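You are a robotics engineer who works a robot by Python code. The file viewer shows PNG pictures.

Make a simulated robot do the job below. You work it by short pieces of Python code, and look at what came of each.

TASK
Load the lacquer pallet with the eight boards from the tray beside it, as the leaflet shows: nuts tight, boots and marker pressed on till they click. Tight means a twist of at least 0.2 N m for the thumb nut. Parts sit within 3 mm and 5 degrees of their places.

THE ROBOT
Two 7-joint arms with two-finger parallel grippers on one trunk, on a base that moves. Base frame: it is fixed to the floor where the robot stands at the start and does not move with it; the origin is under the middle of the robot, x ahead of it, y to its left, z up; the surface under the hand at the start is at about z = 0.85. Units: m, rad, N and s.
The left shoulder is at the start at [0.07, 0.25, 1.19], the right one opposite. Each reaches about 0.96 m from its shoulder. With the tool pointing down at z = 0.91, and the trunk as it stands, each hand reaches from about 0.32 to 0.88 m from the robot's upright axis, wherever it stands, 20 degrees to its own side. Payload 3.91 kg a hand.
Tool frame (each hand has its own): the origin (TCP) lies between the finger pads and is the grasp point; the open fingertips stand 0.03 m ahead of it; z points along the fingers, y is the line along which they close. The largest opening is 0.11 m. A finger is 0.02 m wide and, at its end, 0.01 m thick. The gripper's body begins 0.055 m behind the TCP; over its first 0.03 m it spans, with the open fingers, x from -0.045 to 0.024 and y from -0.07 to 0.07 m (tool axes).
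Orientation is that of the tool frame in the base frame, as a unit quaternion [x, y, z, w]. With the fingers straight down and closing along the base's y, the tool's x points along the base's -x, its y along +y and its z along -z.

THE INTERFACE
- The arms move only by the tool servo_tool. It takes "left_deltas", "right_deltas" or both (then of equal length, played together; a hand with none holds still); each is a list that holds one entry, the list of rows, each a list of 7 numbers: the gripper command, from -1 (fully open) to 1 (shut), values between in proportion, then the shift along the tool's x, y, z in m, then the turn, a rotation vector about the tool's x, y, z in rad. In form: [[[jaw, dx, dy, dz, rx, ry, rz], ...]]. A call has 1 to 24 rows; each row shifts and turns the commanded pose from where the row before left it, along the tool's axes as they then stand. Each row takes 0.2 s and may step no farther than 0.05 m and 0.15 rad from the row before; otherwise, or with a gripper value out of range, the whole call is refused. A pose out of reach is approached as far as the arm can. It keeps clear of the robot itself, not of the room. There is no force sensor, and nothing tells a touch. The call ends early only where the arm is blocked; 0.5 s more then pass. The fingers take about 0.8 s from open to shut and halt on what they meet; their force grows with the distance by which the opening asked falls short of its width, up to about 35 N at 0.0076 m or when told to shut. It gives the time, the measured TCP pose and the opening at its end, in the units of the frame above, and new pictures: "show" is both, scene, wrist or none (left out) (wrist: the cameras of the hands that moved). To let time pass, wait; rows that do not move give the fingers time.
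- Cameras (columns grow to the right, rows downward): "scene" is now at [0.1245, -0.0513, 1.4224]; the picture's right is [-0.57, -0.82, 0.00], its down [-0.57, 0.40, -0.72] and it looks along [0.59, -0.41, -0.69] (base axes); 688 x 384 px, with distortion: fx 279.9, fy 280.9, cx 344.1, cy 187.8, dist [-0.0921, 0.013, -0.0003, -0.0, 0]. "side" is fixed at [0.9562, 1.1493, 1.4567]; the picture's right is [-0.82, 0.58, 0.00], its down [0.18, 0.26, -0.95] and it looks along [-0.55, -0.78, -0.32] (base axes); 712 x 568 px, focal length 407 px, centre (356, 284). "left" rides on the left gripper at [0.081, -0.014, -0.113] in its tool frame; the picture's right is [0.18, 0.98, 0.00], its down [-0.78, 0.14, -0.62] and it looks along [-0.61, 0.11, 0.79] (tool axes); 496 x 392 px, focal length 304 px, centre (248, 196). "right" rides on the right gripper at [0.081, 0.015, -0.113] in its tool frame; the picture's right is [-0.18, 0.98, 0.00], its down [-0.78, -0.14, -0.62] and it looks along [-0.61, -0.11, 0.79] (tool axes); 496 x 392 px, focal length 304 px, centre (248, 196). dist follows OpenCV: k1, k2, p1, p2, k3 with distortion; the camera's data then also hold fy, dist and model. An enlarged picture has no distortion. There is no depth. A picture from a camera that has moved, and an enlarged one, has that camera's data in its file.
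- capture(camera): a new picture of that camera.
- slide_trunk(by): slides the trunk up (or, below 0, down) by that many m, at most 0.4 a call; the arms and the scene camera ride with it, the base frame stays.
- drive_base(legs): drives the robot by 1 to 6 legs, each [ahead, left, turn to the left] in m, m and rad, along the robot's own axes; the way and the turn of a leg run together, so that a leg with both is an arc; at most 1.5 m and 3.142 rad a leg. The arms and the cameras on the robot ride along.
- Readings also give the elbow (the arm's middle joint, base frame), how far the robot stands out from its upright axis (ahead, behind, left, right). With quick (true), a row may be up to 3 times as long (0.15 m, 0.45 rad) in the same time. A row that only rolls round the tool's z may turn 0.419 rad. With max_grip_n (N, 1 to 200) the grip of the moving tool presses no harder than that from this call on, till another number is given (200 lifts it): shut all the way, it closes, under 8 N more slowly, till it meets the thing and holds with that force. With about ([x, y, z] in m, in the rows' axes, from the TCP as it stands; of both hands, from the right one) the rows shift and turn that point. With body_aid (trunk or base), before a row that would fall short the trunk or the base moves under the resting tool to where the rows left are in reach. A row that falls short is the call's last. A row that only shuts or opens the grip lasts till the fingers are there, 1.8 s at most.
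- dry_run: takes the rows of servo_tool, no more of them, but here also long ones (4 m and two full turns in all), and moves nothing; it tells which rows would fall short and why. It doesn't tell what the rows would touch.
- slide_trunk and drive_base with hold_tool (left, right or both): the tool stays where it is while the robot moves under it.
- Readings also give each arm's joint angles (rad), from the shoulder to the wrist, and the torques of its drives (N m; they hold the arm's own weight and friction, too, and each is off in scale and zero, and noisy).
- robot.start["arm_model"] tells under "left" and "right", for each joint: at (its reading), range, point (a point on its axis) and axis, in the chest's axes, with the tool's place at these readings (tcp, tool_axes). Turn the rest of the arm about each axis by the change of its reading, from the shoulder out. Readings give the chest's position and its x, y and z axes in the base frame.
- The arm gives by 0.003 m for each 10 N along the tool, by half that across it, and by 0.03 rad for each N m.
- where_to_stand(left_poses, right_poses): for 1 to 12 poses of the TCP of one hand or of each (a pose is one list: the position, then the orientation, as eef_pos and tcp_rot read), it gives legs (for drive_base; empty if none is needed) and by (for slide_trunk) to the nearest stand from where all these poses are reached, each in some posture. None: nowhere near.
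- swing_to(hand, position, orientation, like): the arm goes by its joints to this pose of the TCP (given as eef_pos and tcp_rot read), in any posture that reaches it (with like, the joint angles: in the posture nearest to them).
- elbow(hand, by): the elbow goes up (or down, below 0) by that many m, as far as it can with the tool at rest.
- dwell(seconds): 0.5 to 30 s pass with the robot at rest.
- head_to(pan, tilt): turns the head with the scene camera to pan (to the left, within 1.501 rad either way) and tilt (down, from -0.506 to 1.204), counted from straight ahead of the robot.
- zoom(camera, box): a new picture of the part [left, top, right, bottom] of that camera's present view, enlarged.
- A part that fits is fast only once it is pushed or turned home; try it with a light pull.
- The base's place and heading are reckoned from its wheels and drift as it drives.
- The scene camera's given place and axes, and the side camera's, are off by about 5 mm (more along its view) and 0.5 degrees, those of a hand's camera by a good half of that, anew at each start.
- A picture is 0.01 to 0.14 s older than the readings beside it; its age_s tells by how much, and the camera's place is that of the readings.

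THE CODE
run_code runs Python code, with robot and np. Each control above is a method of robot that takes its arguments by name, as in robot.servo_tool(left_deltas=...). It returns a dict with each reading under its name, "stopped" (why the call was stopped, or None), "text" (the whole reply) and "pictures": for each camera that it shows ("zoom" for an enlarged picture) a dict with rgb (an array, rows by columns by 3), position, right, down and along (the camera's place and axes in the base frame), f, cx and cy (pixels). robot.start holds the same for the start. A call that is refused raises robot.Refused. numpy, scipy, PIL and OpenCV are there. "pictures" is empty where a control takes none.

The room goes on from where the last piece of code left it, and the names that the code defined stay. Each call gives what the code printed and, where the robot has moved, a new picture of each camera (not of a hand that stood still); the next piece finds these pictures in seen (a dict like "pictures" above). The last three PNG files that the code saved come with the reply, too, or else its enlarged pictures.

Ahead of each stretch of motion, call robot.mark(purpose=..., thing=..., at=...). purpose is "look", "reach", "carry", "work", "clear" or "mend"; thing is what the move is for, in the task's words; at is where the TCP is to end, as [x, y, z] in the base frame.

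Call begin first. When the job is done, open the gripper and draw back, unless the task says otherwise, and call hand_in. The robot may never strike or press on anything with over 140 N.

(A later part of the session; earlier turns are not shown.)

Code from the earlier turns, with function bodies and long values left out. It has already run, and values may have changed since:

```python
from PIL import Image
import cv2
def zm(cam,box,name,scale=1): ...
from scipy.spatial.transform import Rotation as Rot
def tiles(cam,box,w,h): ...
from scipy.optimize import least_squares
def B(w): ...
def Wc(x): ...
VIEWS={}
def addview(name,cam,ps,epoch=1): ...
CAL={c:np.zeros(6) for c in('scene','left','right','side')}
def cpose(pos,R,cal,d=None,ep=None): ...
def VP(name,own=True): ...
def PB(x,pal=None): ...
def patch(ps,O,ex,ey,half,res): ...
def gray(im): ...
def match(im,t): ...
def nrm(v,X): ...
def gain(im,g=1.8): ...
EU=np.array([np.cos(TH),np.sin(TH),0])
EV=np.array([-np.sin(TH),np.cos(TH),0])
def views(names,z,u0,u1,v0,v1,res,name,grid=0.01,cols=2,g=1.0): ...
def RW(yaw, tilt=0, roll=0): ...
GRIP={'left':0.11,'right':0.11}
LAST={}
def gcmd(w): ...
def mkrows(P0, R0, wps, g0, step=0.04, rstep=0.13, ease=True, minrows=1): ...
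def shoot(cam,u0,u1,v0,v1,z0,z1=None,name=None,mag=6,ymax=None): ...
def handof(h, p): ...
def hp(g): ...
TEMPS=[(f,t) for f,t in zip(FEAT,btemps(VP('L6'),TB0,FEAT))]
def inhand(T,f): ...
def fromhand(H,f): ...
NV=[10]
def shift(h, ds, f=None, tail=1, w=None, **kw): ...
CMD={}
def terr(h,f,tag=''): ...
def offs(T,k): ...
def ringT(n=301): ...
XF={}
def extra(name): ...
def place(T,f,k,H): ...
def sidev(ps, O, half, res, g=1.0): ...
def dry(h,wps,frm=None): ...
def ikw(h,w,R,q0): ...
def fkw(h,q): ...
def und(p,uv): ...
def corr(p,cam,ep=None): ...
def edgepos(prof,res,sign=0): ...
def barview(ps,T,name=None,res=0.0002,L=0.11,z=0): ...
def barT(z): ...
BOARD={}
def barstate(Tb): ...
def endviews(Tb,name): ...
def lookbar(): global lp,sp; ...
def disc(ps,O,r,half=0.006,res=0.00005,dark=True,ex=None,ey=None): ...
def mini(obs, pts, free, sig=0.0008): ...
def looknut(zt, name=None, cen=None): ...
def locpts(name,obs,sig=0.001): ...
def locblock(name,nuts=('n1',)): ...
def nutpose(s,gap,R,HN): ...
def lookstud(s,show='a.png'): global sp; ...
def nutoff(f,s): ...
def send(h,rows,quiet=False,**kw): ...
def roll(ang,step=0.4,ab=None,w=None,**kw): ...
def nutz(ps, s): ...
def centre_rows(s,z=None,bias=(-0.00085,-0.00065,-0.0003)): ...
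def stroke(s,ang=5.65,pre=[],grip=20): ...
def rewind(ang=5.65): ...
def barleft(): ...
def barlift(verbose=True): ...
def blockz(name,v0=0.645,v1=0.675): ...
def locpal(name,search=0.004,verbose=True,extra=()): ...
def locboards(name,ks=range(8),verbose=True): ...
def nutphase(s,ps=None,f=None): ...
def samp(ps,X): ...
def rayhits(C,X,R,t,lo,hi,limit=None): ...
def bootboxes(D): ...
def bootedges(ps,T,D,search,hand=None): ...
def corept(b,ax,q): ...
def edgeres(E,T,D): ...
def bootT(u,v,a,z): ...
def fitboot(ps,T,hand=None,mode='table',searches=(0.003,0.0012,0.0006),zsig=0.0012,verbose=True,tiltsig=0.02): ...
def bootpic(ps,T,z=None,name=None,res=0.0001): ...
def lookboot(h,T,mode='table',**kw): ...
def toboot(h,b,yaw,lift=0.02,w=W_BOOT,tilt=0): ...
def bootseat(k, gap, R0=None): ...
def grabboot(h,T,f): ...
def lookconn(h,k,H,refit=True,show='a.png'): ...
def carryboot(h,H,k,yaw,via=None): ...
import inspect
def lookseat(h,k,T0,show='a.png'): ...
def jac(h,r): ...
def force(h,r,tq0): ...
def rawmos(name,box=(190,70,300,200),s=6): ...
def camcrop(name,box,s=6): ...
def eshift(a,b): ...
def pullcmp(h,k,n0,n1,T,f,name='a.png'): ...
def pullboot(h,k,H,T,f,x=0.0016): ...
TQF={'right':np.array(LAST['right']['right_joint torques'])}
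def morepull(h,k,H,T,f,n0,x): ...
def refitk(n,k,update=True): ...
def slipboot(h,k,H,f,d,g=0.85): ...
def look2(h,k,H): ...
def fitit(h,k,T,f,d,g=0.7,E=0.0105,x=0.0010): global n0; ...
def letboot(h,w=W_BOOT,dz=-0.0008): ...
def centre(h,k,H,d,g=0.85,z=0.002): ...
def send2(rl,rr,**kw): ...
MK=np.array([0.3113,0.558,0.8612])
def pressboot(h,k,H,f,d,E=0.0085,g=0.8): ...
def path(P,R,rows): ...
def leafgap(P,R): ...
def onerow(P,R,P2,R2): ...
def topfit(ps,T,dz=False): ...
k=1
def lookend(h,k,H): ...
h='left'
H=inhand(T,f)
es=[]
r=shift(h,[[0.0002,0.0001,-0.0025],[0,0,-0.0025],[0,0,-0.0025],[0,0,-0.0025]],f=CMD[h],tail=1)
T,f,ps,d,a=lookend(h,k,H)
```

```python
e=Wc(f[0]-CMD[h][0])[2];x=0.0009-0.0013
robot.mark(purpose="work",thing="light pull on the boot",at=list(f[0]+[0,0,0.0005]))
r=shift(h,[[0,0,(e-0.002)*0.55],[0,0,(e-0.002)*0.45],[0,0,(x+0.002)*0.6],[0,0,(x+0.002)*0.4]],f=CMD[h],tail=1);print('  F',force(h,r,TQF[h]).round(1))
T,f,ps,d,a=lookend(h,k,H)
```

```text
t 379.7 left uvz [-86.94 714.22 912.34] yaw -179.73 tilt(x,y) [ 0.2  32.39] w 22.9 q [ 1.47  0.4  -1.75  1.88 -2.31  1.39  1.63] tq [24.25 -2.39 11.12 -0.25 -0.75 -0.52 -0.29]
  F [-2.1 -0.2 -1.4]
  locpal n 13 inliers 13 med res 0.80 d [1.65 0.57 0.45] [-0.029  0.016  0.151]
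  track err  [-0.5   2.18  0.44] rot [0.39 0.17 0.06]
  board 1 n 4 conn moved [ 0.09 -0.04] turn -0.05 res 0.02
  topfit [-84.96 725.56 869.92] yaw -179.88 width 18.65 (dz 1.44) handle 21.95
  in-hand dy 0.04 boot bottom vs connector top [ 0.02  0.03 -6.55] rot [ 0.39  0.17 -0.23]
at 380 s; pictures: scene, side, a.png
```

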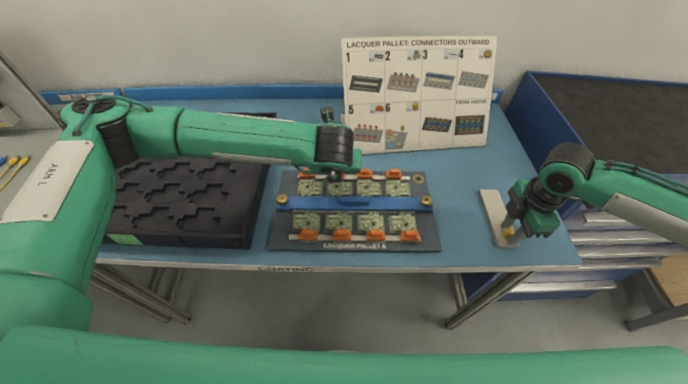

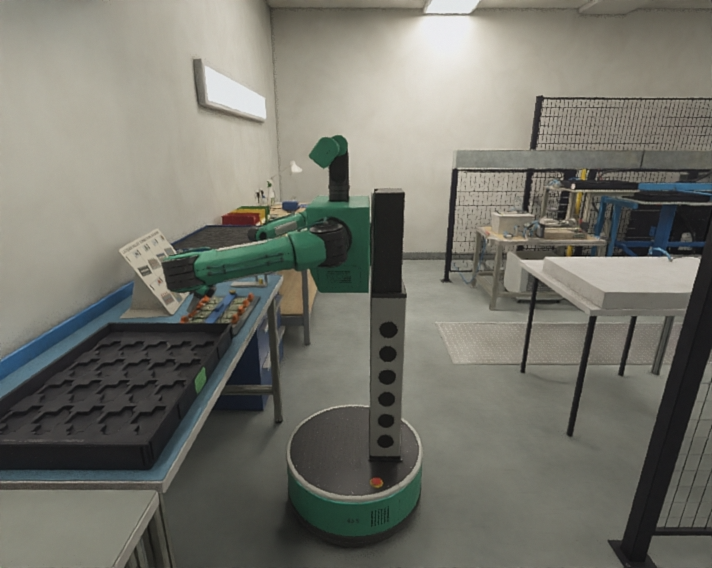

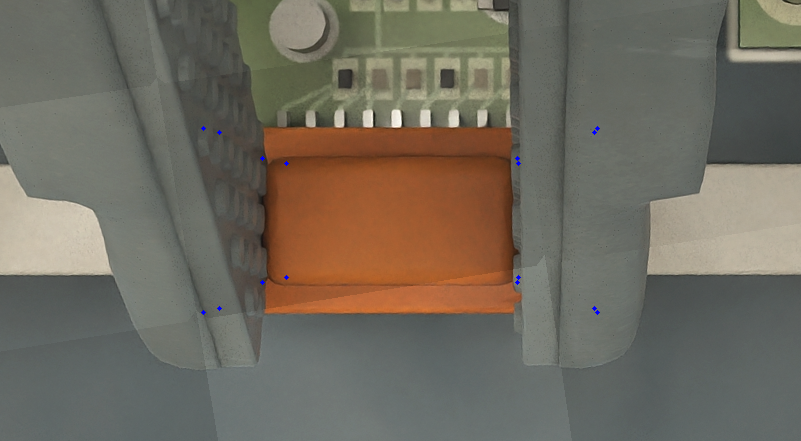

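```python
MD=np.array([0.009,0.0235,0.002])
def cylpts(O,R,D,n=180):
    t=np.linspace(0,2*np.pi,n,endpoint=False);c=np.c_[np.cos(t),np.sin(t),0*t]
    return O+np.vstack([c*D[0],c*D[0]+[0,0,D[1]-D[2]],c*(D[0]-D[2])+[0,0,D[1]]])@R.T
def fitcyl(ps,O,R,D,hand=None,free=(),zsig=0.001,name=None,searches=(0.003,0.001,0.0006),tilt=False):
    C=ps[0]['position'];D=D.copy();O0=O.copy();R0=R.copy();x=np.zeros(8)
    z=O+R[:,2]*D[1]/2-C;L=np.linalg.norm(z);z/=L;ex=ps[0]['right']-z*(ps[0]['right']@z);ex/=np.linalg.norm(ex);ey=np.cross(ex,z);Q=C+z*L
    to2=lambda X:np.c_[(X-C)@ex,(X-C)@ey]*(L/((X-C)@z))[:,None]
    def mk(x): return O0+x[:3],Rot.from_rotvec([x[5],x[6],0]).as_matrix()@R0,D+[x[3],x[4],0]
    for se in searches:
        X=cylpts(*mk(x));p=to2(X);hull=cv2.convexHull((p*1e3).astype(np.float32))[:,0]/1e3;cen=hull.mean(0)
        s=np.r_[0,np.cumsum(np.linalg.norm(np.roll(hull,-1,0)-hull,axis=1))];hh=np.vstack([hull,hull[:1]]);ss=np.arange(0,s[-1],0.0007)
        at=lambda q:np.c_[np.interp(q%s[-1],s,hh[:,0]),np.interp(q%s[-1],s,hh[:,1])]
        pts=at(ss);tn=at(ss+0.0003)-at(ss-0.0003);N=np.c_[tn[:,1],-tn[:,0]];N/=np.linalg.norm(N,axis=1)[:,None];N*=np.sign(((pts-cen)*N).sum(1))[:,None]
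        P3=Q+pts[:,:1]*ex+pts[:,1:]*ey;N3=N[:,:1]*ex+N[:,1:]*ey;ok=np.ones(len(pts),bool)
        if hand is not None:
            (Ph,Rh),w=hand;far=C+(P3-C)*1.15
            for sg in(-1,1):
                y=sorted([sg*(w/2-0.0012),sg*(w/2+0.018)]);ok&=~rayhits(C,far,Rh,Ph,np.array([-0.0108,y[0],-0.06]),np.array([0.0108,y[1],0.0306]))
        ts=np.arange(-se-0.0006,se+0.00061,0.00005);col=samp(ps,P3[:,None]+ts[None,:,None]*N3[:,None]);og=(col[...,0]-col[...,2])/(col[...,0]+col[...,2]+10);E=[];EN=[]
        for i in np.where(ok)[0]:
            pr=og[i]
            if np.isnan(pr).any(): continue
            pr=cv2.GaussianBlur(pr[None],(0,0),1.2)[0];j=(-np.gradient(pr))[12:-12].argmax()+12;A,b=pr[j-12:j-5].mean(),pr[j+6:j+13].mean()
            if A<0.3 or A-b<0.15: continue
            E.append(pts[i]+N[i]*(ts[j-7]-0.000025+np.clip((pr[j-7:j+8]-b)/(A-b),0,1).sum()*0.00005));EN.append(N[i])
        E=np.array(E);EN=np.array(EN)
        fn=lambda x:np.r_[((to2(cylpts(*mk(x)))@EN.T).max(0)-(E*EN).sum(1))/0.0001,x[2]/zsig*3,x[3]/(0.002 if 'r' in free else 1e-6),x[4]/(0.003 if 'h' in free else 1e-6),x[5:7]/(0.02 if tilt else 1e-6),x[7],x[:2]/0.01]
        so=least_squares(fn,x,loss='soft_l1',x_scale=1e-3);x=so.x
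    O,R,D=mk(x);print('  cyl n',len(E),'med %.2f'%np.median(np.abs(so.fun[:len(E)])),(Wc(O)*1000).round(2),'D',(D*1000).round(2),'tilt',np.degrees(Wc(np.r_[x[5:7],0])).round(2)[:2])
    if name:
        res=0.00006;im=gain(patch(ps,Q,ex,ey,(0.03,0.024),res),1.1)
        for q in to2(cylpts(O,R,D,36)): cv2.circle(im,(int(round(500+q[0]/res)),int(round(400-q[1]/res))),2,(0,0,255),-1)
        for q in E: cv2.circle(im,(int(round(500+q[0]/res)),int(round(400-q[1]/res))),1,(255,0,0),-1)
        Image.fromarray(im).save(name)
    return O,R,D
ps=shoot('right',0.285,0.338,0.535,0.58,0.86,0.886,name='MK2');fR=handof('right',ps[0]);wR=LAST['right']['right_grip_width']
O,Rm,MD=fitcyl(ps,B(MK),np.eye(3),MD,(fR,wR),free='rh',zsig=0.0003,name='a.png')
print('in tool',fR[1].T@(O-fR[0])*1000)
fitcyl(VP('MK1'),B(MK),np.eye(3),MD,None,free='rh',zsig=0.0003,name='b.png');
```

```text
cyl n 103 med 0.26 [310.3 557.4 861.2] D [ 8.94 22.18  2.  ] tilt [-0.  0.]
in tool [ 0.6464 -3.057  39.6591]
  cyl n 103 med 0.27 [311.54 559.63 861.2 ] D [ 8.99 22.15  2.  ] tilt [ 0. -0.]
at 380 s; pictures: a.png, b.png
```

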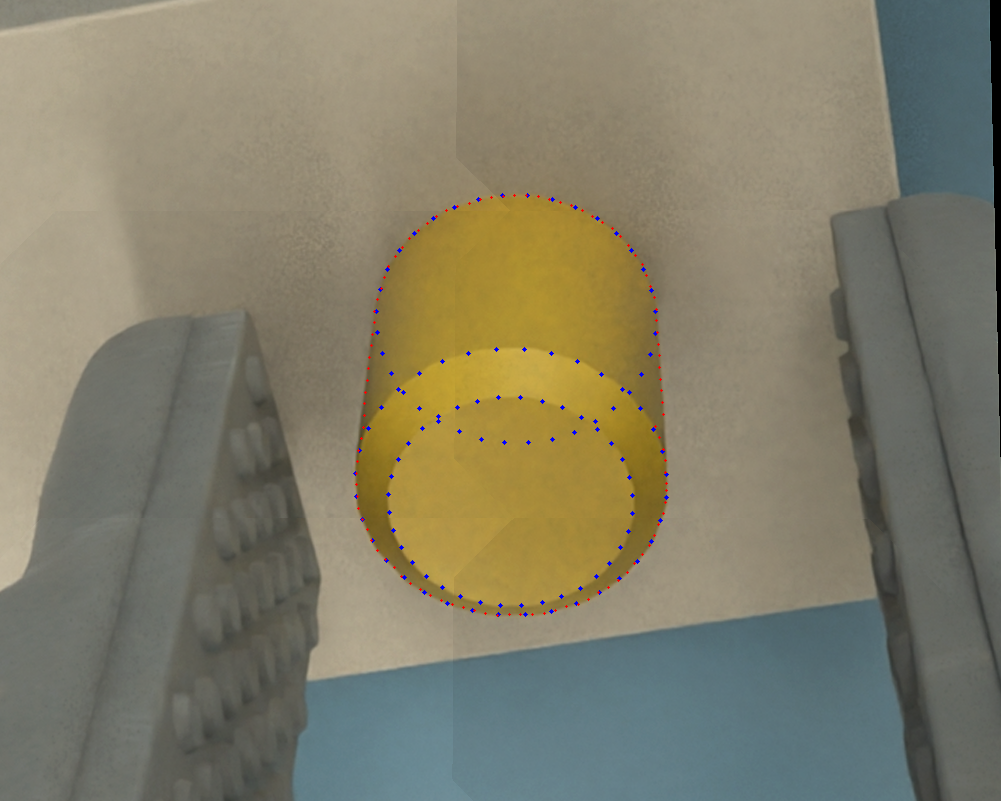

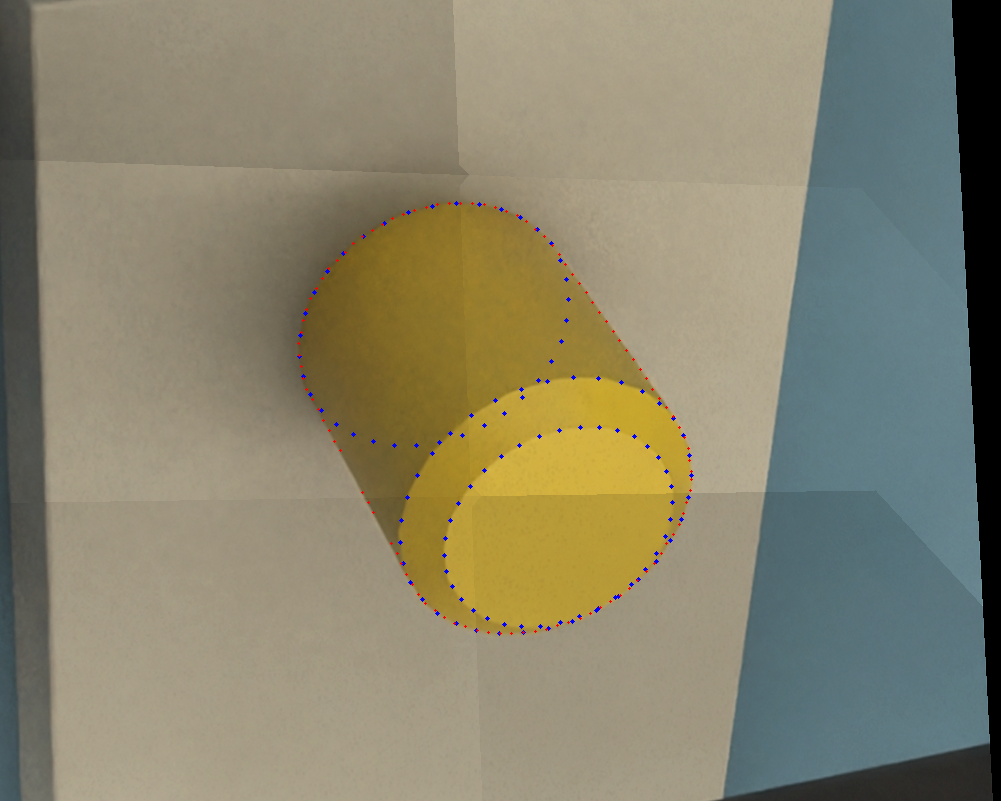

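```python
MD=np.array([0.00897,0.0221,0.002])
letboot('left',w=0.036);assert LAST['left']['left_grip_width']>0.031
P,R=CMD['left'];P0=Wc(P);park=np.array([-0.33,0.70,1.03])
wl=[(P0+[0,-0.006,0.025],R,0.036),(P0+[-0.04,-0.015,0.06],RW(176,30),0.04),(park,RW(150,20),0.05)]
rl=mkrows(P,R,wl,0.036);print(robot.dry_run(left_deltas=[rl])['text'],len(rl))
dt=fR[1].T@(O-fR[0])-[0,0,0.0345]
rr=[[gcmd(0.034),0,0,0,0,0,0]]*(len(rl)-2)+[[gcmd(0.031),float(dt[0]*0.6),float(dt[1]*0.8),float(dt[2]*0.5),0,0,0],[gcmd(0.028),0,0,float(dt[2]*0.5),0,0,0]]
robot.mark(purpose="reach",thing="marker (right hand), while the left hand draws back",at=list(O+[0,0,0.034]))
GRIP['left']=0.05;GRIP['right']=0.028
r=send2(rl+[[rl[-1][0],0,0,0,0,0,0]],rr+[[rr[-1][0],0,0,0,0,0,0]])
addview('MK3','right',tiles('right',[0,60,300,235],83,66));blockz('MK3',0.63,0.66);ps=VP('MK3');fR=handof('right',ps[0]);wR=r['right_grip_width']
O,Rm,_=fitcyl(ps,O,np.eye(3),MD,(fR,wR),zsig=0.0003,name='a.png');print('in tool',fR[1].T@(O-fR[0])*1000)
```

```text
opened 0.0361
every row is in reach 9
t 383.4 left uvz [-331.66  700.61 1030.87] yaw 149.92 tilt(x,y) [-0.02 20.38] w 49.8 q [ 1.66  1.07 -1.63  2.   -1.68  1.25  0.45]
t 383.4 right uvz [310.61 555.4  896.01] yaw 89.66 tilt(x,y) [-0.15  0.18] w 28.2 q [ 1.16  1.3  -1.42  2.14  1.35 -1.43 -0.73]
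  block width 54.08 -> camera dz -11.34
  cyl n 33 med 1.72 [311.76 555.71 860.94] D [ 8.97 22.1   2.  ] tilt [-0.  0.]
in tool [ 1.0739 -0.3814 23.7249]
at 383 s; pictures: scene, right, left, side, a.png
```

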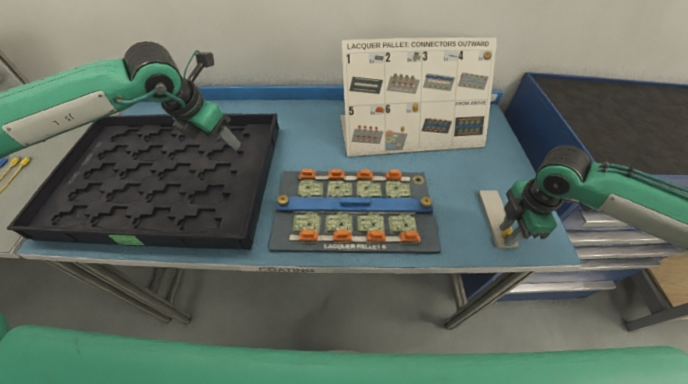

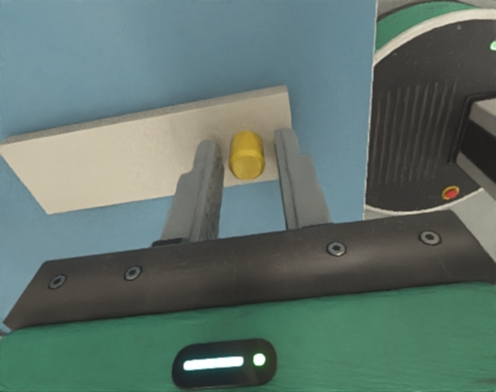

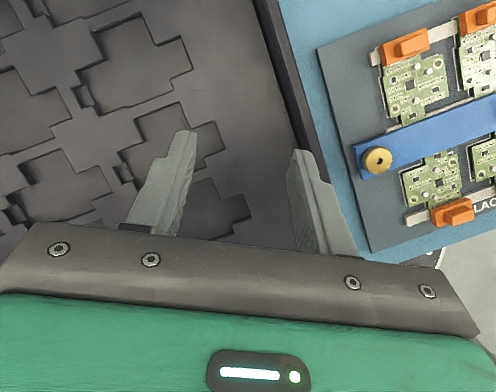

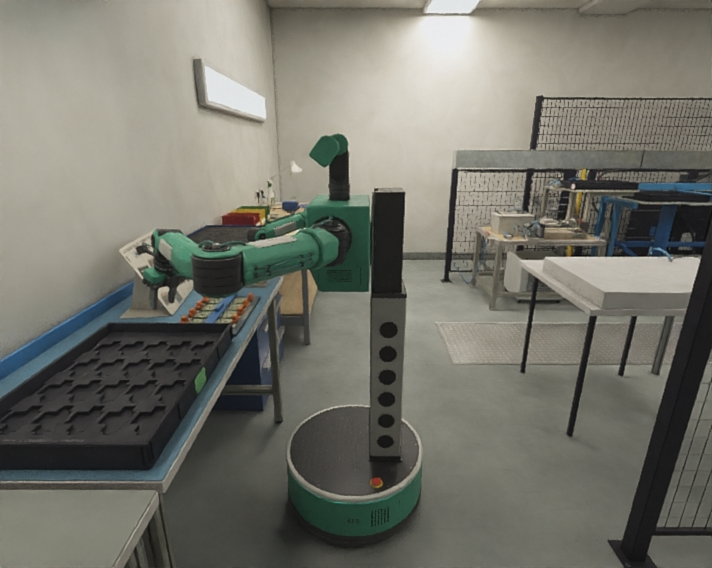

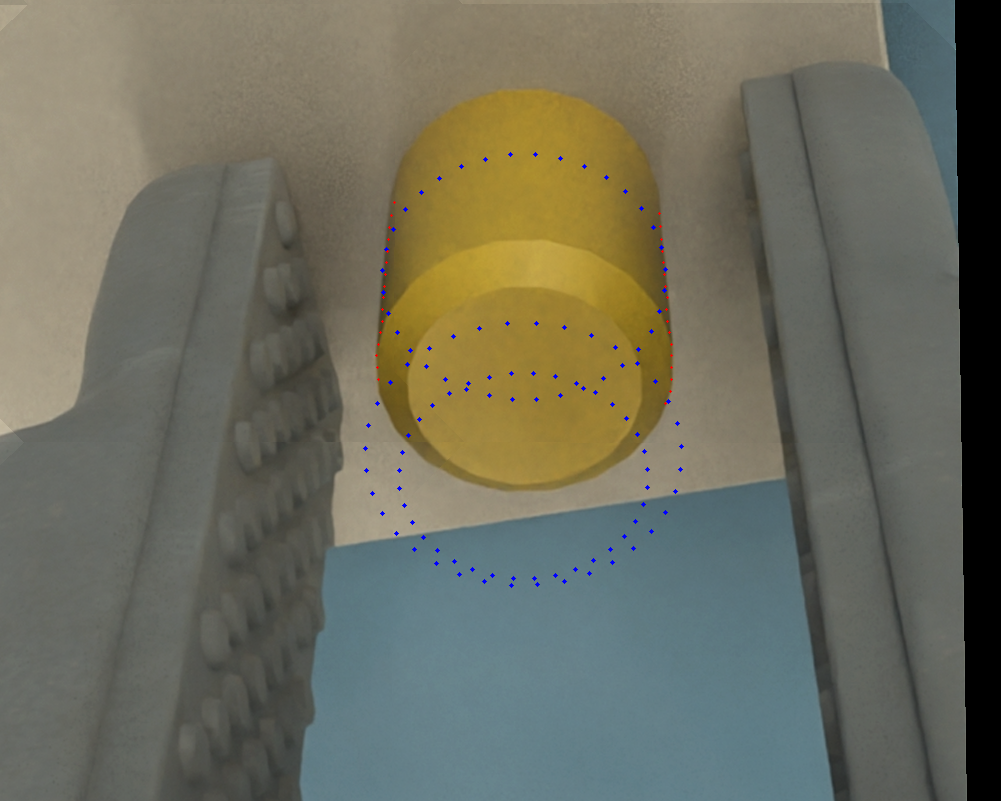

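```python
VIEWS['MK3']['d'][:]=0
def blockz2(name,v0=0.61,v1=0.66):
    ps=VP(name);zb=0.8612;e=[]
    for u,sg in((0.28636,1),(0.3363,-1)):
        im=patch(ps,B([u,(v0+v1)/2,zb]),EU,EV,(0.0022,(v1-v0)/2),0.00005);e.append(u+edgepos(im[...,0].astype(float).mean(0),0.00005,sg)[0])
    C=ps[0]['position'];dz=(C[2]-zb)*(0.04994/(e[1]-e[0])-1);print('  block edges',np.round(np.array(e)*1000,2),'width %.2f -> camera dz %.2f'%((e[1]-e[0])*1000,dz*1000));return dz
dz=blockz2('MK3');ps=VP('MK3');fR=handof('right',ps[0])
O,Rm,_=fitcyl(ps,B([0.3107,0.5567,0.8612]),np.eye(3),MD,(fR,wR),zsig=0.002,name='a.png');print('in tool',fR[1].T@(O-fR[0])*1000)
```

```text
block edges [285.81 336.01] width 50.20 -> camera dz -0.77
  cyl n 104 med 0.24 [310.84 555.82 861.28] D [ 8.97 22.1   2.  ] tilt [-0. -0.]
in tool [ 0.1189 -0.5159 34.7325]
at 383 s; pictures: a.png
```

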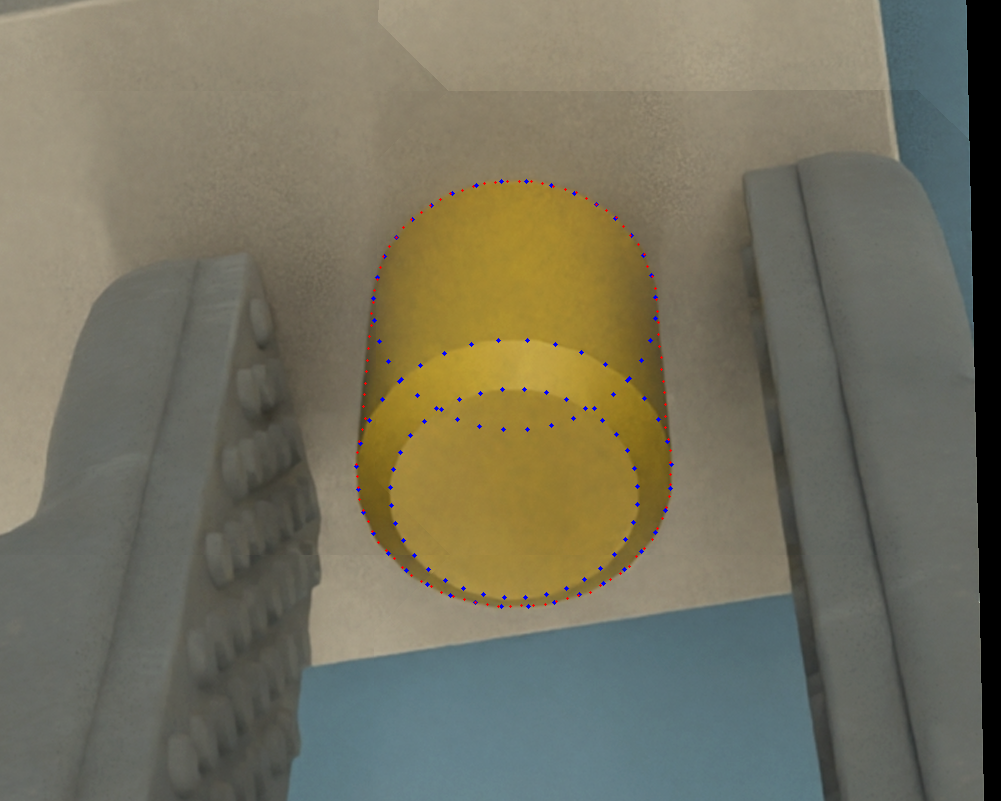

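```python
GRIP['right']=0
r=send('right',[[gcmd(0.024),0,-0.0003,0,0,0,0],[1,0,0,0,0,0,0]],max_grip_n=35)
addview('MK4','right',tiles('right',[0,60,300,235],83,66));dz=blockz2('MK4');ps=VP('MK4');fR=handof('right',ps[0]);wR=r['right_grip_width']
O,Rm,_=fitcyl(ps,O,np.eye(3),MD,(fR,wR),zsig=0.002,name='a.png');print('in tool',fR[1].T@(O-fR[0])*1000)
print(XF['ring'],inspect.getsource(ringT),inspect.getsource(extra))
```

```text
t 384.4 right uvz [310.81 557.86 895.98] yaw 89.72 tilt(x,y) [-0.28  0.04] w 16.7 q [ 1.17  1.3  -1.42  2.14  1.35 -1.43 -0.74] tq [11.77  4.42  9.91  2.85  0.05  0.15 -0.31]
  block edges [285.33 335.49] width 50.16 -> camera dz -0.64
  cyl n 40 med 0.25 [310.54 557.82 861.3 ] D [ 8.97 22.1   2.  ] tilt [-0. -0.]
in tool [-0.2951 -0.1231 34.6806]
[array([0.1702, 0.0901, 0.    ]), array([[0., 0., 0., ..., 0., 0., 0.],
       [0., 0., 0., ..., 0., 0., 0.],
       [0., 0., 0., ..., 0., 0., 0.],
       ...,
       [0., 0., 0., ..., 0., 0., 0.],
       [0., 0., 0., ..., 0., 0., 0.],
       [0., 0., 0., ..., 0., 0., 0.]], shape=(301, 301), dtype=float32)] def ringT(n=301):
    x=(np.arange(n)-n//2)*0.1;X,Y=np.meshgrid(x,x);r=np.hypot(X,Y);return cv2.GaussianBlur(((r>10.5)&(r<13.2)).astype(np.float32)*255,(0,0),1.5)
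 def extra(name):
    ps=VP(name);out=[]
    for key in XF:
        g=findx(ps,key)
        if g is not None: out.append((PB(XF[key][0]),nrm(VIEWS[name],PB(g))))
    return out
at 384 s; pictures: scene, right, side, a.png
```

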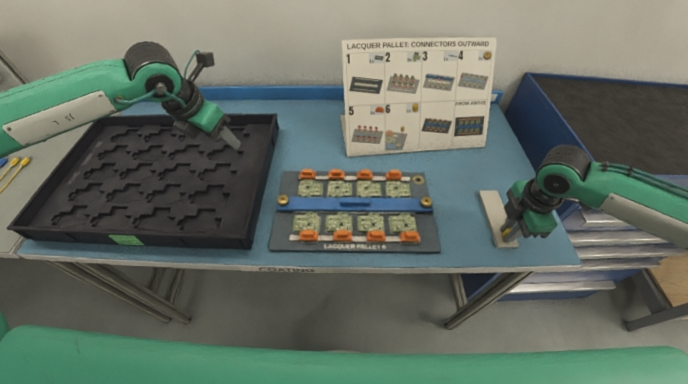

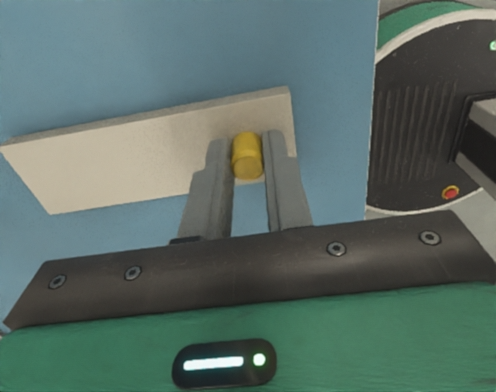

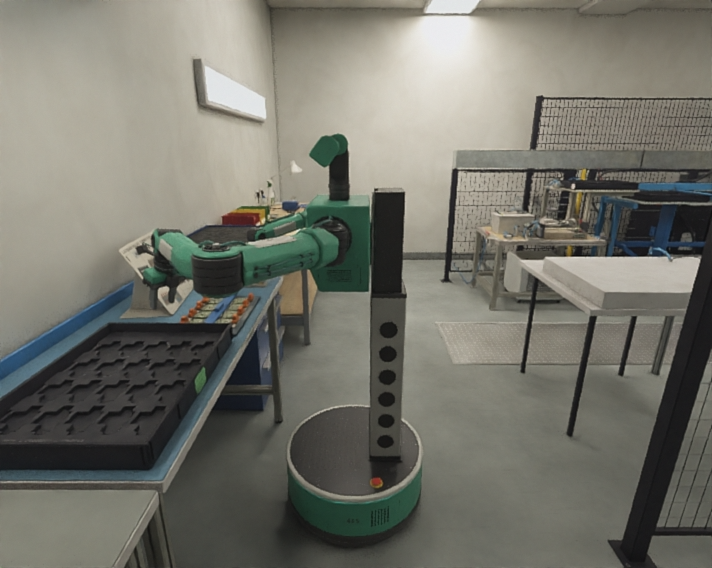

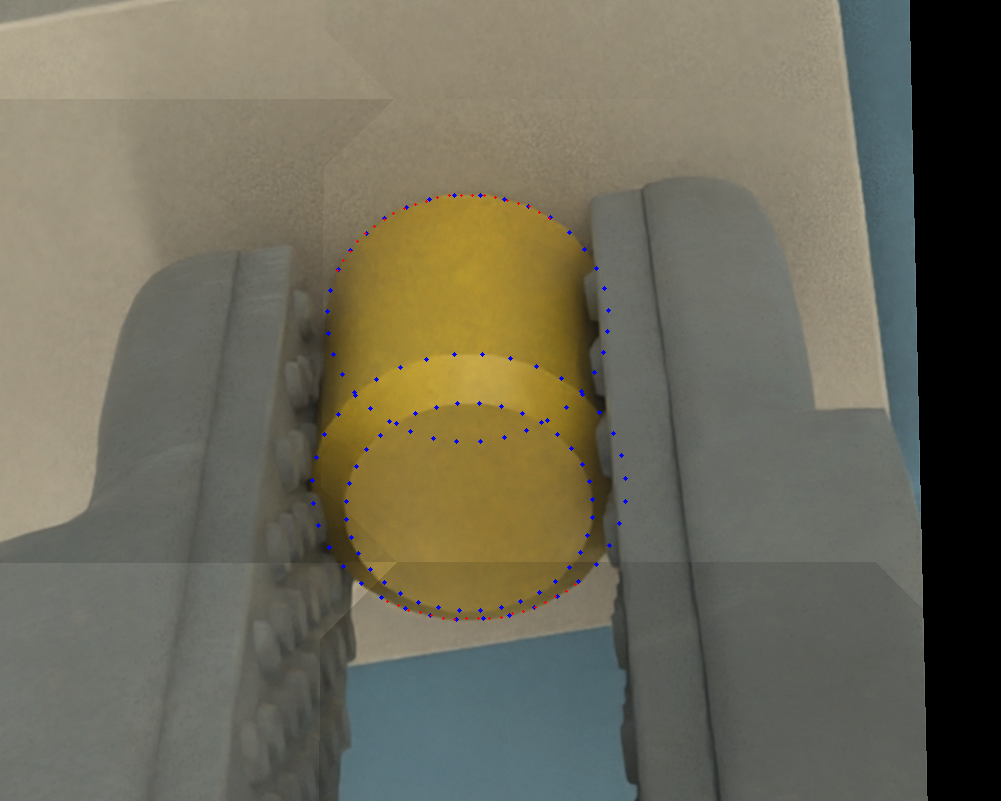

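```python
h='right';HM=(fR[1].T@np.eye(3),np.array([-0.00013,-0.00012,0.03435]));RING=PB(XF['ring'][0]);print(Wc(RING))
Re=RW(90);pe=Wc(RING+[0,0,0.0145]-Re@HM[1])-np.array([-0.001,-0.0003,-0.001])
P,R=CMD[h];P0=Wc(P);dirn=(pe-P0)*[1,1,0];dirn/=np.linalg.norm(dirn)
wm=[(P0+[0,0,0.012],R,0),(P0+[0,0,0.028],R,0),(np.r_[(P0+dirn*0.035)[:2],0.945],Re,0),(np.r_[(pe-dirn*0.03)[:2],0.942],Re,0),(pe+[0,0,0.015],Re,0),(pe+[0,0,0.005],Re,0),(pe,Re,0)]
rows=[[1.0]+[float(x) for x in R.T@[0,0,0.005]]+[0,0,0],[1.0]+[float(x) for x in R.T@[0,0,0.010]]+[0,0,0]]+mkrows(P+[0,0,0.015],R,wm[1:],0)
txt=robot.dry_run(right_deltas=[rows])['text'];print(len(rows),txt);print([np.round(Wc(x[0])*1000).tolist() for x in path(P,R,rows)][:5])
def lookmark(HM,name='a.png',refit=True):
    NV[0]+=1;n='V%d'%NV[0];addview(n,'right',tiles('right',[20,0,476,240],90,71))
    ps=locboards(n,[2,3,7]);f=handof('right',ps[0]);terr('right',f);Rm,O=fromhand(HM,f)
    O2,Rm,_=fitcyl(ps,O,Rm,MD,(f,LAST['right']['right_grip_width']),zsig=0.0002,name=name,searches=(0.001,0.0006))
    print('  in-hand change',(f[1].T@(O2-O)*1000).round(2));O=O2 if refit else O
    d=Wc(O-RING);print('  marker bottom vs hole',(d*1000).round(2),'tilt',np.degrees(Wc(Rm[:,2])[:2]).round(2));return O,f,ps,d
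if 'every row' in txt:
    robot.mark(purpose="carry",thing="marker into the ringed hole",at=list(B(pe-[0,0,0.0145])))
    r=send(h,rows+[[1.0,0,0,0,0,0,0]])
    O,f,ps,d=lookmark(HM)
    zm('scene',[395,155,445,190],'b.png',2)
```

```text
[0.131  0.7273 0.8596]
11 every row is in reach
[[312.0, 560.0, 901.0], [312.0, 560.0, 911.0], [311.0, 562.0, 929.0], [284.0, 587.0, 945.0], [258.0, 611.0, 945.0]]
t 387.0 right uvz [132.33 725.61 908.93] yaw 89.71 tilt(x,y) [-0.26  0.22] w 16.7 q [ 1.3   0.67 -1.41  1.66  1.36 -1.58 -0.61] tq [22.57  0.67 11.34  2.79  0.08  0.22 -0.4 ]
  locpal n 12 inliers 7 med res 1.38 d [-0.42  2.88  0.23] [-0.01  -0.006  0.148]
  track err  [-0.26  0.79 -0.26] rot [-0.25 -0.22 -0.15]
  cyl n 37 med 0.53 [131.99 728.16 874.83] D [ 8.97 22.1   2.  ] tilt [-0. -0.]
  in-hand change [ 0.11  0.12 -0.03]
  marker bottom vs hole [ 0.98  0.83 15.26] tilt [-0.19 -0.03]
at 387 s; pictures: scene, right, side, a.png, b.png
```

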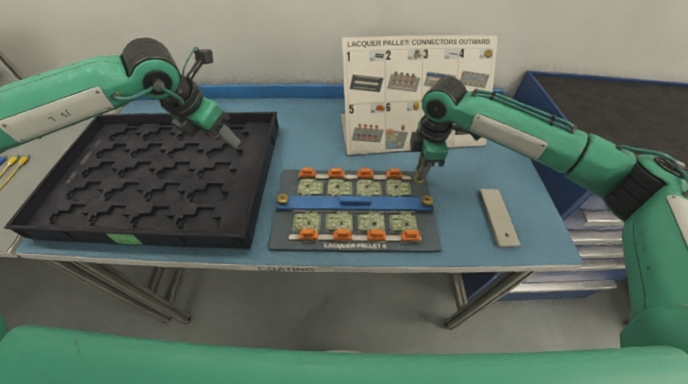

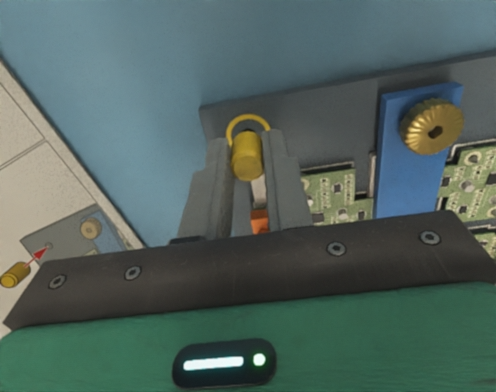

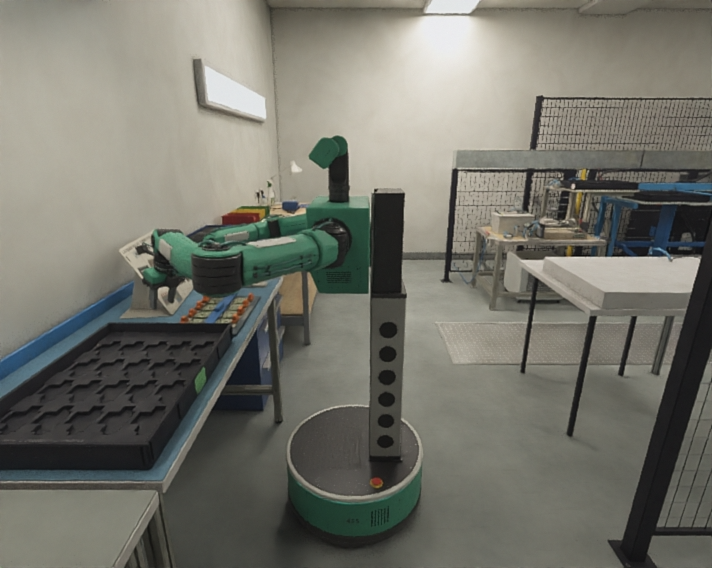

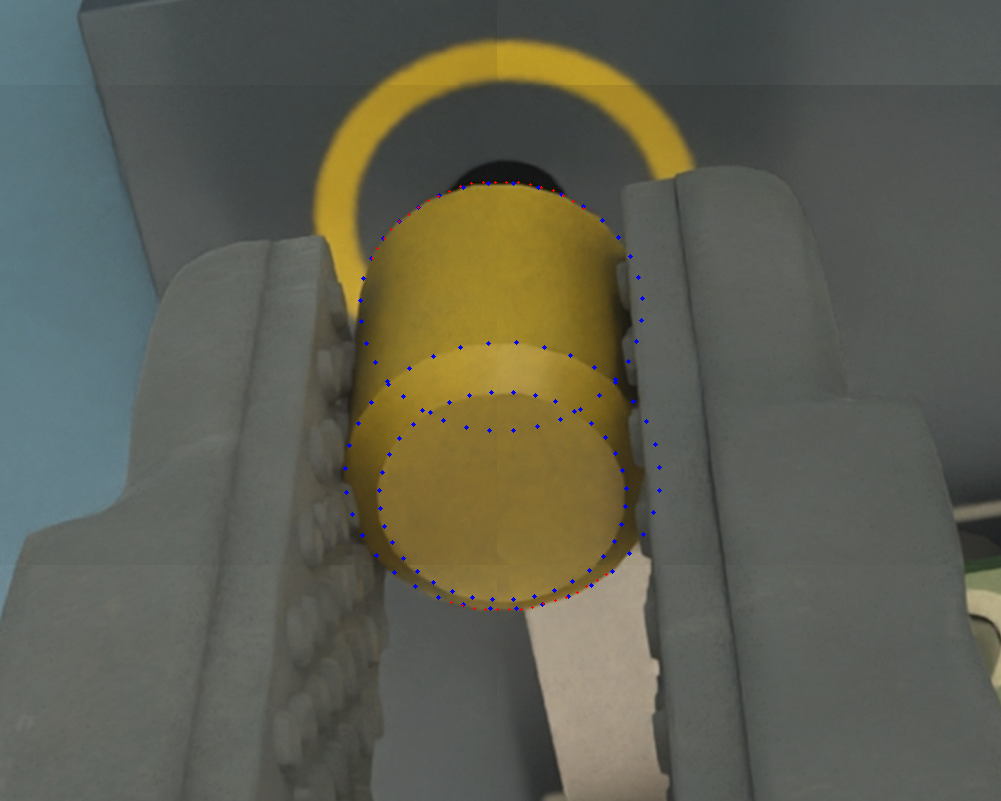

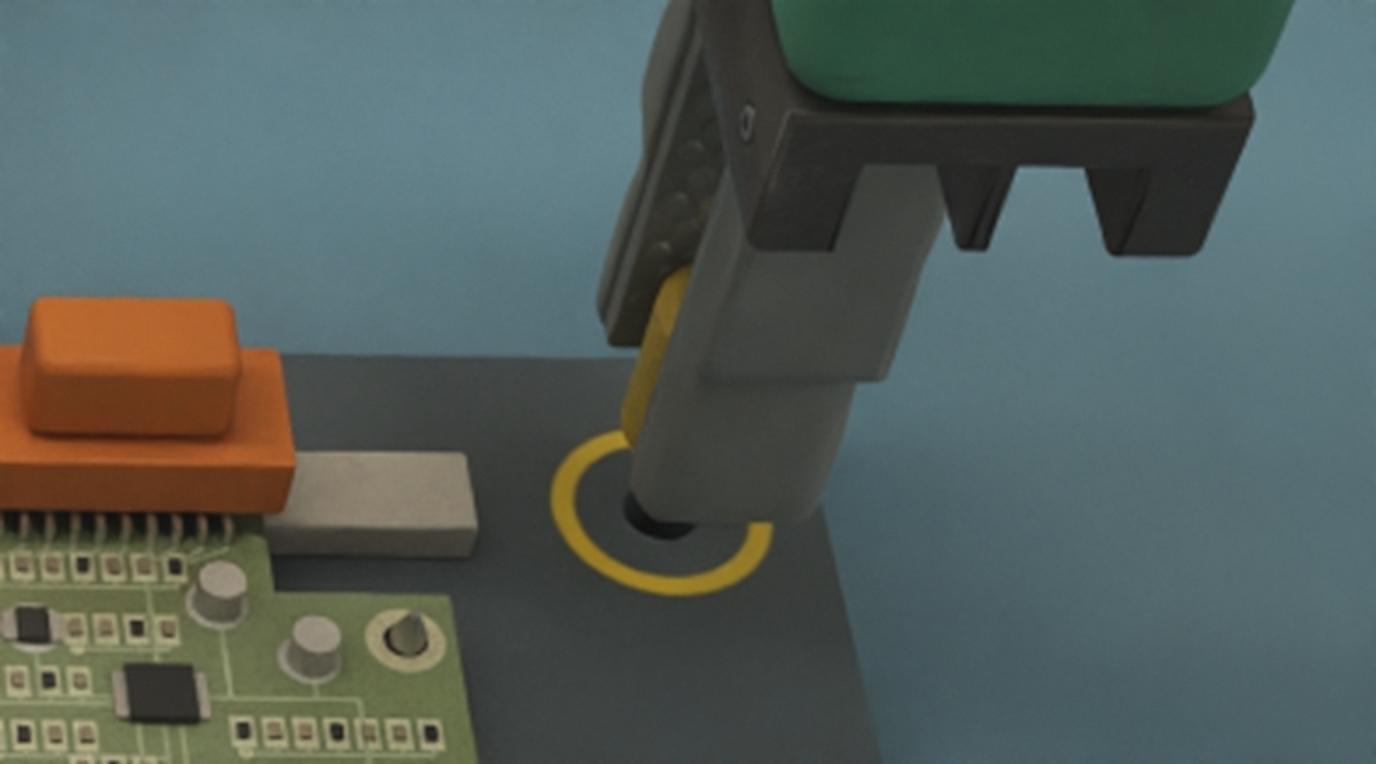

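```python
def arc(ps,O,r,angs,kind,se=0.0015):
    t=np.radians(angs);N=np.cos(t)[:,None]*EU+np.sin(t)[:,None]*EV;ts=np.arange(-se-0.0006,se+0.00061,0.00005);col=samp(ps,(O+r*N)[:,None]+ts[None,:,None]*N[:,None]);out=[]
    for i in range(len(t)):
        c=col[i]
        if np.isnan(c).any(): continue
        pr={'out':c[:,0]-c[:,2],'in':c[:,2]-c[:,0],'hole':-c[:,2]}[kind];pr=cv2.GaussianBlur(pr[None].astype(np.float32),(0,0),1.2)[0];j=(-np.gradient(pr))[12:-12].argmax()+12;A,b=pr[j-12:j-6].mean(),pr[j+7:j+13].mean()
        if A-b<(15 if kind=='hole' else 50): continue
        out.append((r+ts[j-8]-0.000025+np.clip((pr[j-8:j+9]-b)/(A-b),0,1).sum()*0.00005)*np.array([np.cos(t[i]),np.sin(t[i])]))
    return np.array(out)
def circ(p,r=None):
    s=least_squares(lambda x:(np.linalg.norm(p-x[:2],axis=1)-(x[2] if r is None else r+0*x[2]))/0.00005,[0,0,np.linalg.norm(p,axis=1).mean()],loss='soft_l1',x_scale=1e-3);return s.x,np.median(np.abs(s.fun))*0.05,len(p)
n='V%d'%NV[0];ps=VP(n)
for nm,pp,an,ah in(('now',ps,np.arange(-55,95,3),np.arange(-25,45,3)),('V95',VP('V95'),np.arange(0,360,4),np.arange(0,360,6)),('V94',VP('V94'),np.arange(0,360,4),np.arange(0,360,6))):
    for r_,kd,a_ in((0.0132,'out',an),(0.0105,'in',an),(0.00435,'hole',ah)):
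        p=arc(pp,RING,r_,a_,kd,0.001 if kd=='hole' else 0.0015)
        if len(p)>5: x,m,c=circ(p);print(nm,kd,(x*1000).round(2),'res %.3f'%m,c)
views([n,'V95'],0.8596,0.111,0.151,0.707,0.747,0.00008,'a.png',g=1.5)
```

```text
now out [-0.27  0.59 13.18] res 0.027 50
now in [-0.38  0.56 10.54] res 0.023 50
now hole [-0.13  0.68  4.38] res 0.006 24
V95 out [-0.04  0.08 13.2 ] res 0.021 42
V95 in [-0.09  0.08 10.46] res 0.021 40
V95 hole [0.08 0.08 4.5 ] res 0.010 20
V94 out [ 0.08  0.16 13.21] res 0.023 38
V94 in [ 0.09  0.16 10.5 ] res 0.022 36
V94 hole [0.12 0.16 4.43] res 0.012 10
at 387 s; pictures: a.png
```

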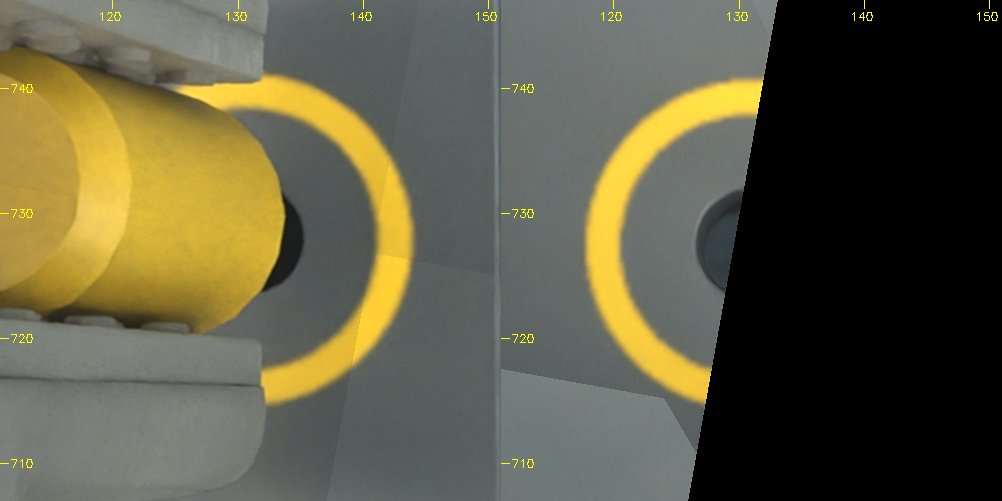

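```python
def ringobs(ps):
    an=np.arange(-55,95,3);po=arc(ps,RING,0.0132,an,'out');pi=arc(ps,RING,0.0105,an,'in')
    c=[circ(p,r)[0][:2] for p,r in((po,0.0132),(pi,0.0105)) if len(p)>8];c=np.mean(c,0);return RING+c[0]*EU+c[1]*EV
def locring(n,verbose=False):
    for it,search in enumerate((0.003,0.0015)):
        ps=VP(n);obs=[]
        for kk in(3,7,2):
            Tb=BOARD[kk]
            for (x,y),tm in TEMPS:
                O=Tb[1]+Tb[0]@[x,y,0];im=patch(ps,O,Tb[0][:,0],Tb[0][:,1],(0.0042+search,0.0036+search),0.0001)
                if (im.max(2)==0).mean()>0.3: continue
                o,s=match(hp(gray(im)),hp(tm))
                if s>0.65:
                    obs.append((O,O+Tb[0][:,:2]@o*0.0001))
                    if verbose and it: print(kk,(Wc(O)*1000).round(0),(Wc(obs[-1][1]-O)*1000).round(2)[:2],'%.2f'%s)
        g=ringobs(ps);v=VIEWS[n];X=np.array([o[0] for o in obs]+[RING]);ob=np.array([nrm(v,o[1]) for o in obs]+[nrm(v,g)]);w=np.r_[np.ones(len(obs)),4][:,None]
        def fn(d):
            pos,R=cpose(v['pos'],v['R'],CAL[v['cam']],d);c=(X-pos)@R;return np.r_[((c[:,:2]/c[:,2:]-ob)*w).ravel()/0.0005,d[:3]/0.0015,d[3:]/0.001]
        s=least_squares(fn,v['d'],loss='soft_l1',x_scale=1e-3);v['d']=s.x
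    print('  locring n',len(obs),'d',(Wc(s.x[:3])*1000).round(2),np.degrees(s.x[3:]).round(2),'med %.2f'%np.median(np.abs(s.fun[:-6])));return VP(n)
def lookmark(HM,name='a.png',n=None,verbose=False):
    if n is None:
        NV[0]+=1;n='V%d'%NV[0];addview(n,'right',tiles('right',[20,0,496,240],83,66));locboards(n,[2,3,7],verbose=False)
    ps=locring(n,verbose);f=handof('right',ps[0]);terr('right',f);Rm,O=fromhand(HM,f)
    O2,Rm,_=fitcyl(ps,O,Rm,MD,(f,LAST['right']['right_grip_width']),zsig=0.0002,name=name,searches=(0.001,0.0006))
    print('  in-hand change',(f[1].T@(O2-O)*1000).round(2));O=(O+O2)/2
    d=Wc(O-ringobs(ps));print('  marker bottom vs hole',(d*1000).round(2),'tilt',np.degrees(Wc(Rm[:,2])[:2]).round(2));return O,f,ps,d
O,f,ps,d=lookmark(HM,verbose=True)
```

```text
3 [ 63. 680. 867.] [ 0.16 -0.09] 0.69
3 [ 77. 687. 867.] [ 0.18 -0.13] 0.79
3 [ 87. 687. 867.] [ 0.21 -0.15] 0.77
3 [ 95. 687. 867.] [ 0.28 -0.18] 0.76
3 [ 77. 671. 867.] [ 0.19 -0.28] 0.72
3 [ 87. 671. 867.] [ 0.22 -0.28] 0.70
3 [ 95. 671. 867.] [ 0.25 -0.31] 0.72
3 [ 63. 662. 867.] [-0.35 -0.23] 0.74
7 [ 96. 599. 867.] [0.13 0.09] 0.67
7 [ 85. 604. 867.] [0.02 0.13] 0.74
7 [ 82. 594. 867.] [-0.01 -0.  ] 0.70
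7 [ 93. 589. 867.] [ 0.03 -0.02] 0.72
7 [ 68. 588. 867.] [-0.13 -0.02] 0.83
7 [ 58. 588. 867.] [-0.18  0.  ] 0.80
7 [ 50. 588. 867.] [-0.22  0.02] 0.79
7 [ 68. 603. 867.] [-0.04  0.23] 0.71
7 [ 81. 613. 867.] [-0.48 -0.27] 0.71
  locring n 17 d [-0.15  2.38  0.11] [ 0.01  0.02 -0.02] med 1.42
  track err  [ 0.03  0.46 -0.38] rot [-0.28 -0.21 -0.31]
  cyl n 39 med 0.68 [132.26 727.83 874.73] D [ 8.97 22.1   2.  ] tilt [-0. -0.]
  in-hand change [ 0.09  0.09 -0.04]
  marker bottom vs hole [ 1.19  0.34 15.14] tilt [-0.18  0.01]
at 387 s; pictures: a.png
```

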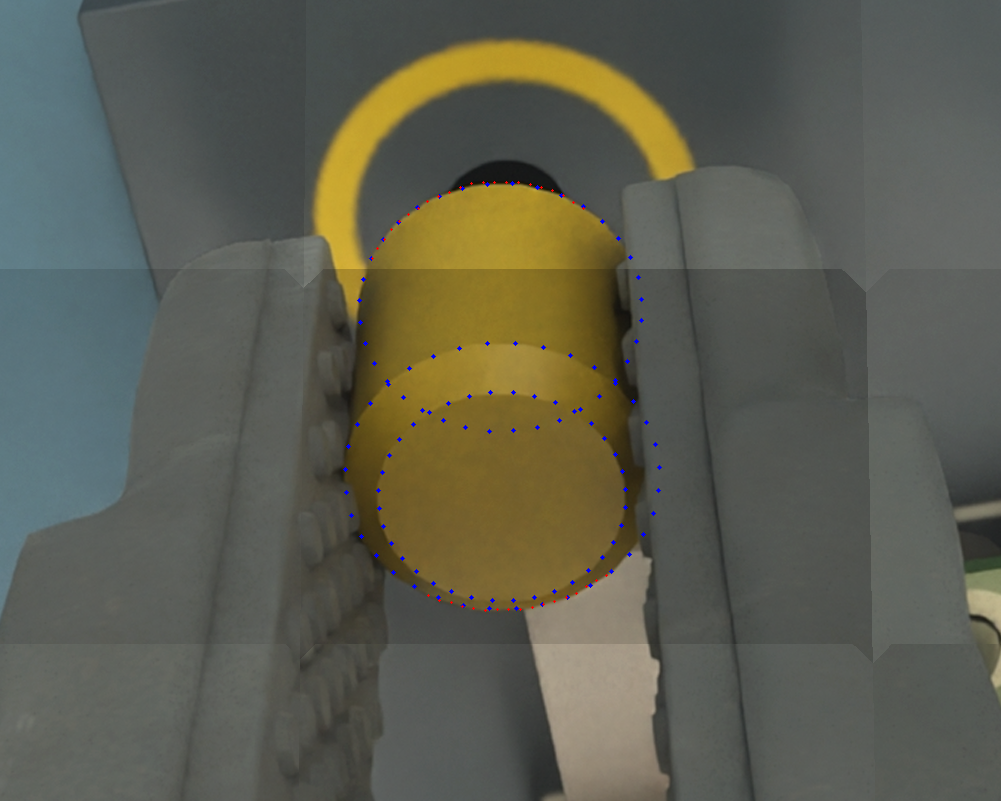

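```python
TQF[h]=np.array(LAST[h][h+'_joint torques']);es=[Wc(f[0]-CMD[h][0])[2]]
r=shift(h,[[-0.001,-0.0003,-0.003],[0,0,-0.002]],f=CMD[h],tail=0);print('  F',force(h,r,TQF[h]).round(1))
O,f,ps,d=lookmark(HM);es.append(Wc(f[0]-CMD[h][0])[2])
```

```text
t 387.9 right uvz [130.16 726.37 903.24] yaw 89.66 tilt(x,y) [-0.38  0.12] w 16.7 q [ 1.29  0.66 -1.41  1.66  1.35 -1.57 -0.6 ] tq [22.89 -0.09 10.72  2.27  0.08  0.17 -0.41]
  F [ 0.2 -0.3  0.6]
  locring n 14 d [0.11 0.68 0.58] [-0.01 -0.01  0.03] med 1.86
  track err  [-0.87 -0.18 -0.6 ] rot [-0.37 -0.12 -0.31]
  cyl n 39 med 0.43 [130.31 726.9  869.51] D [ 8.97 22.1   2.  ] tilt [-0. -0.]
  in-hand change [ 0.09  0.03 -0.04]
  marker bottom vs hole [-0.74 -0.45  9.92] tilt [-0.09  0.09]
at 388 s; pictures: scene, right, side, a.png
```

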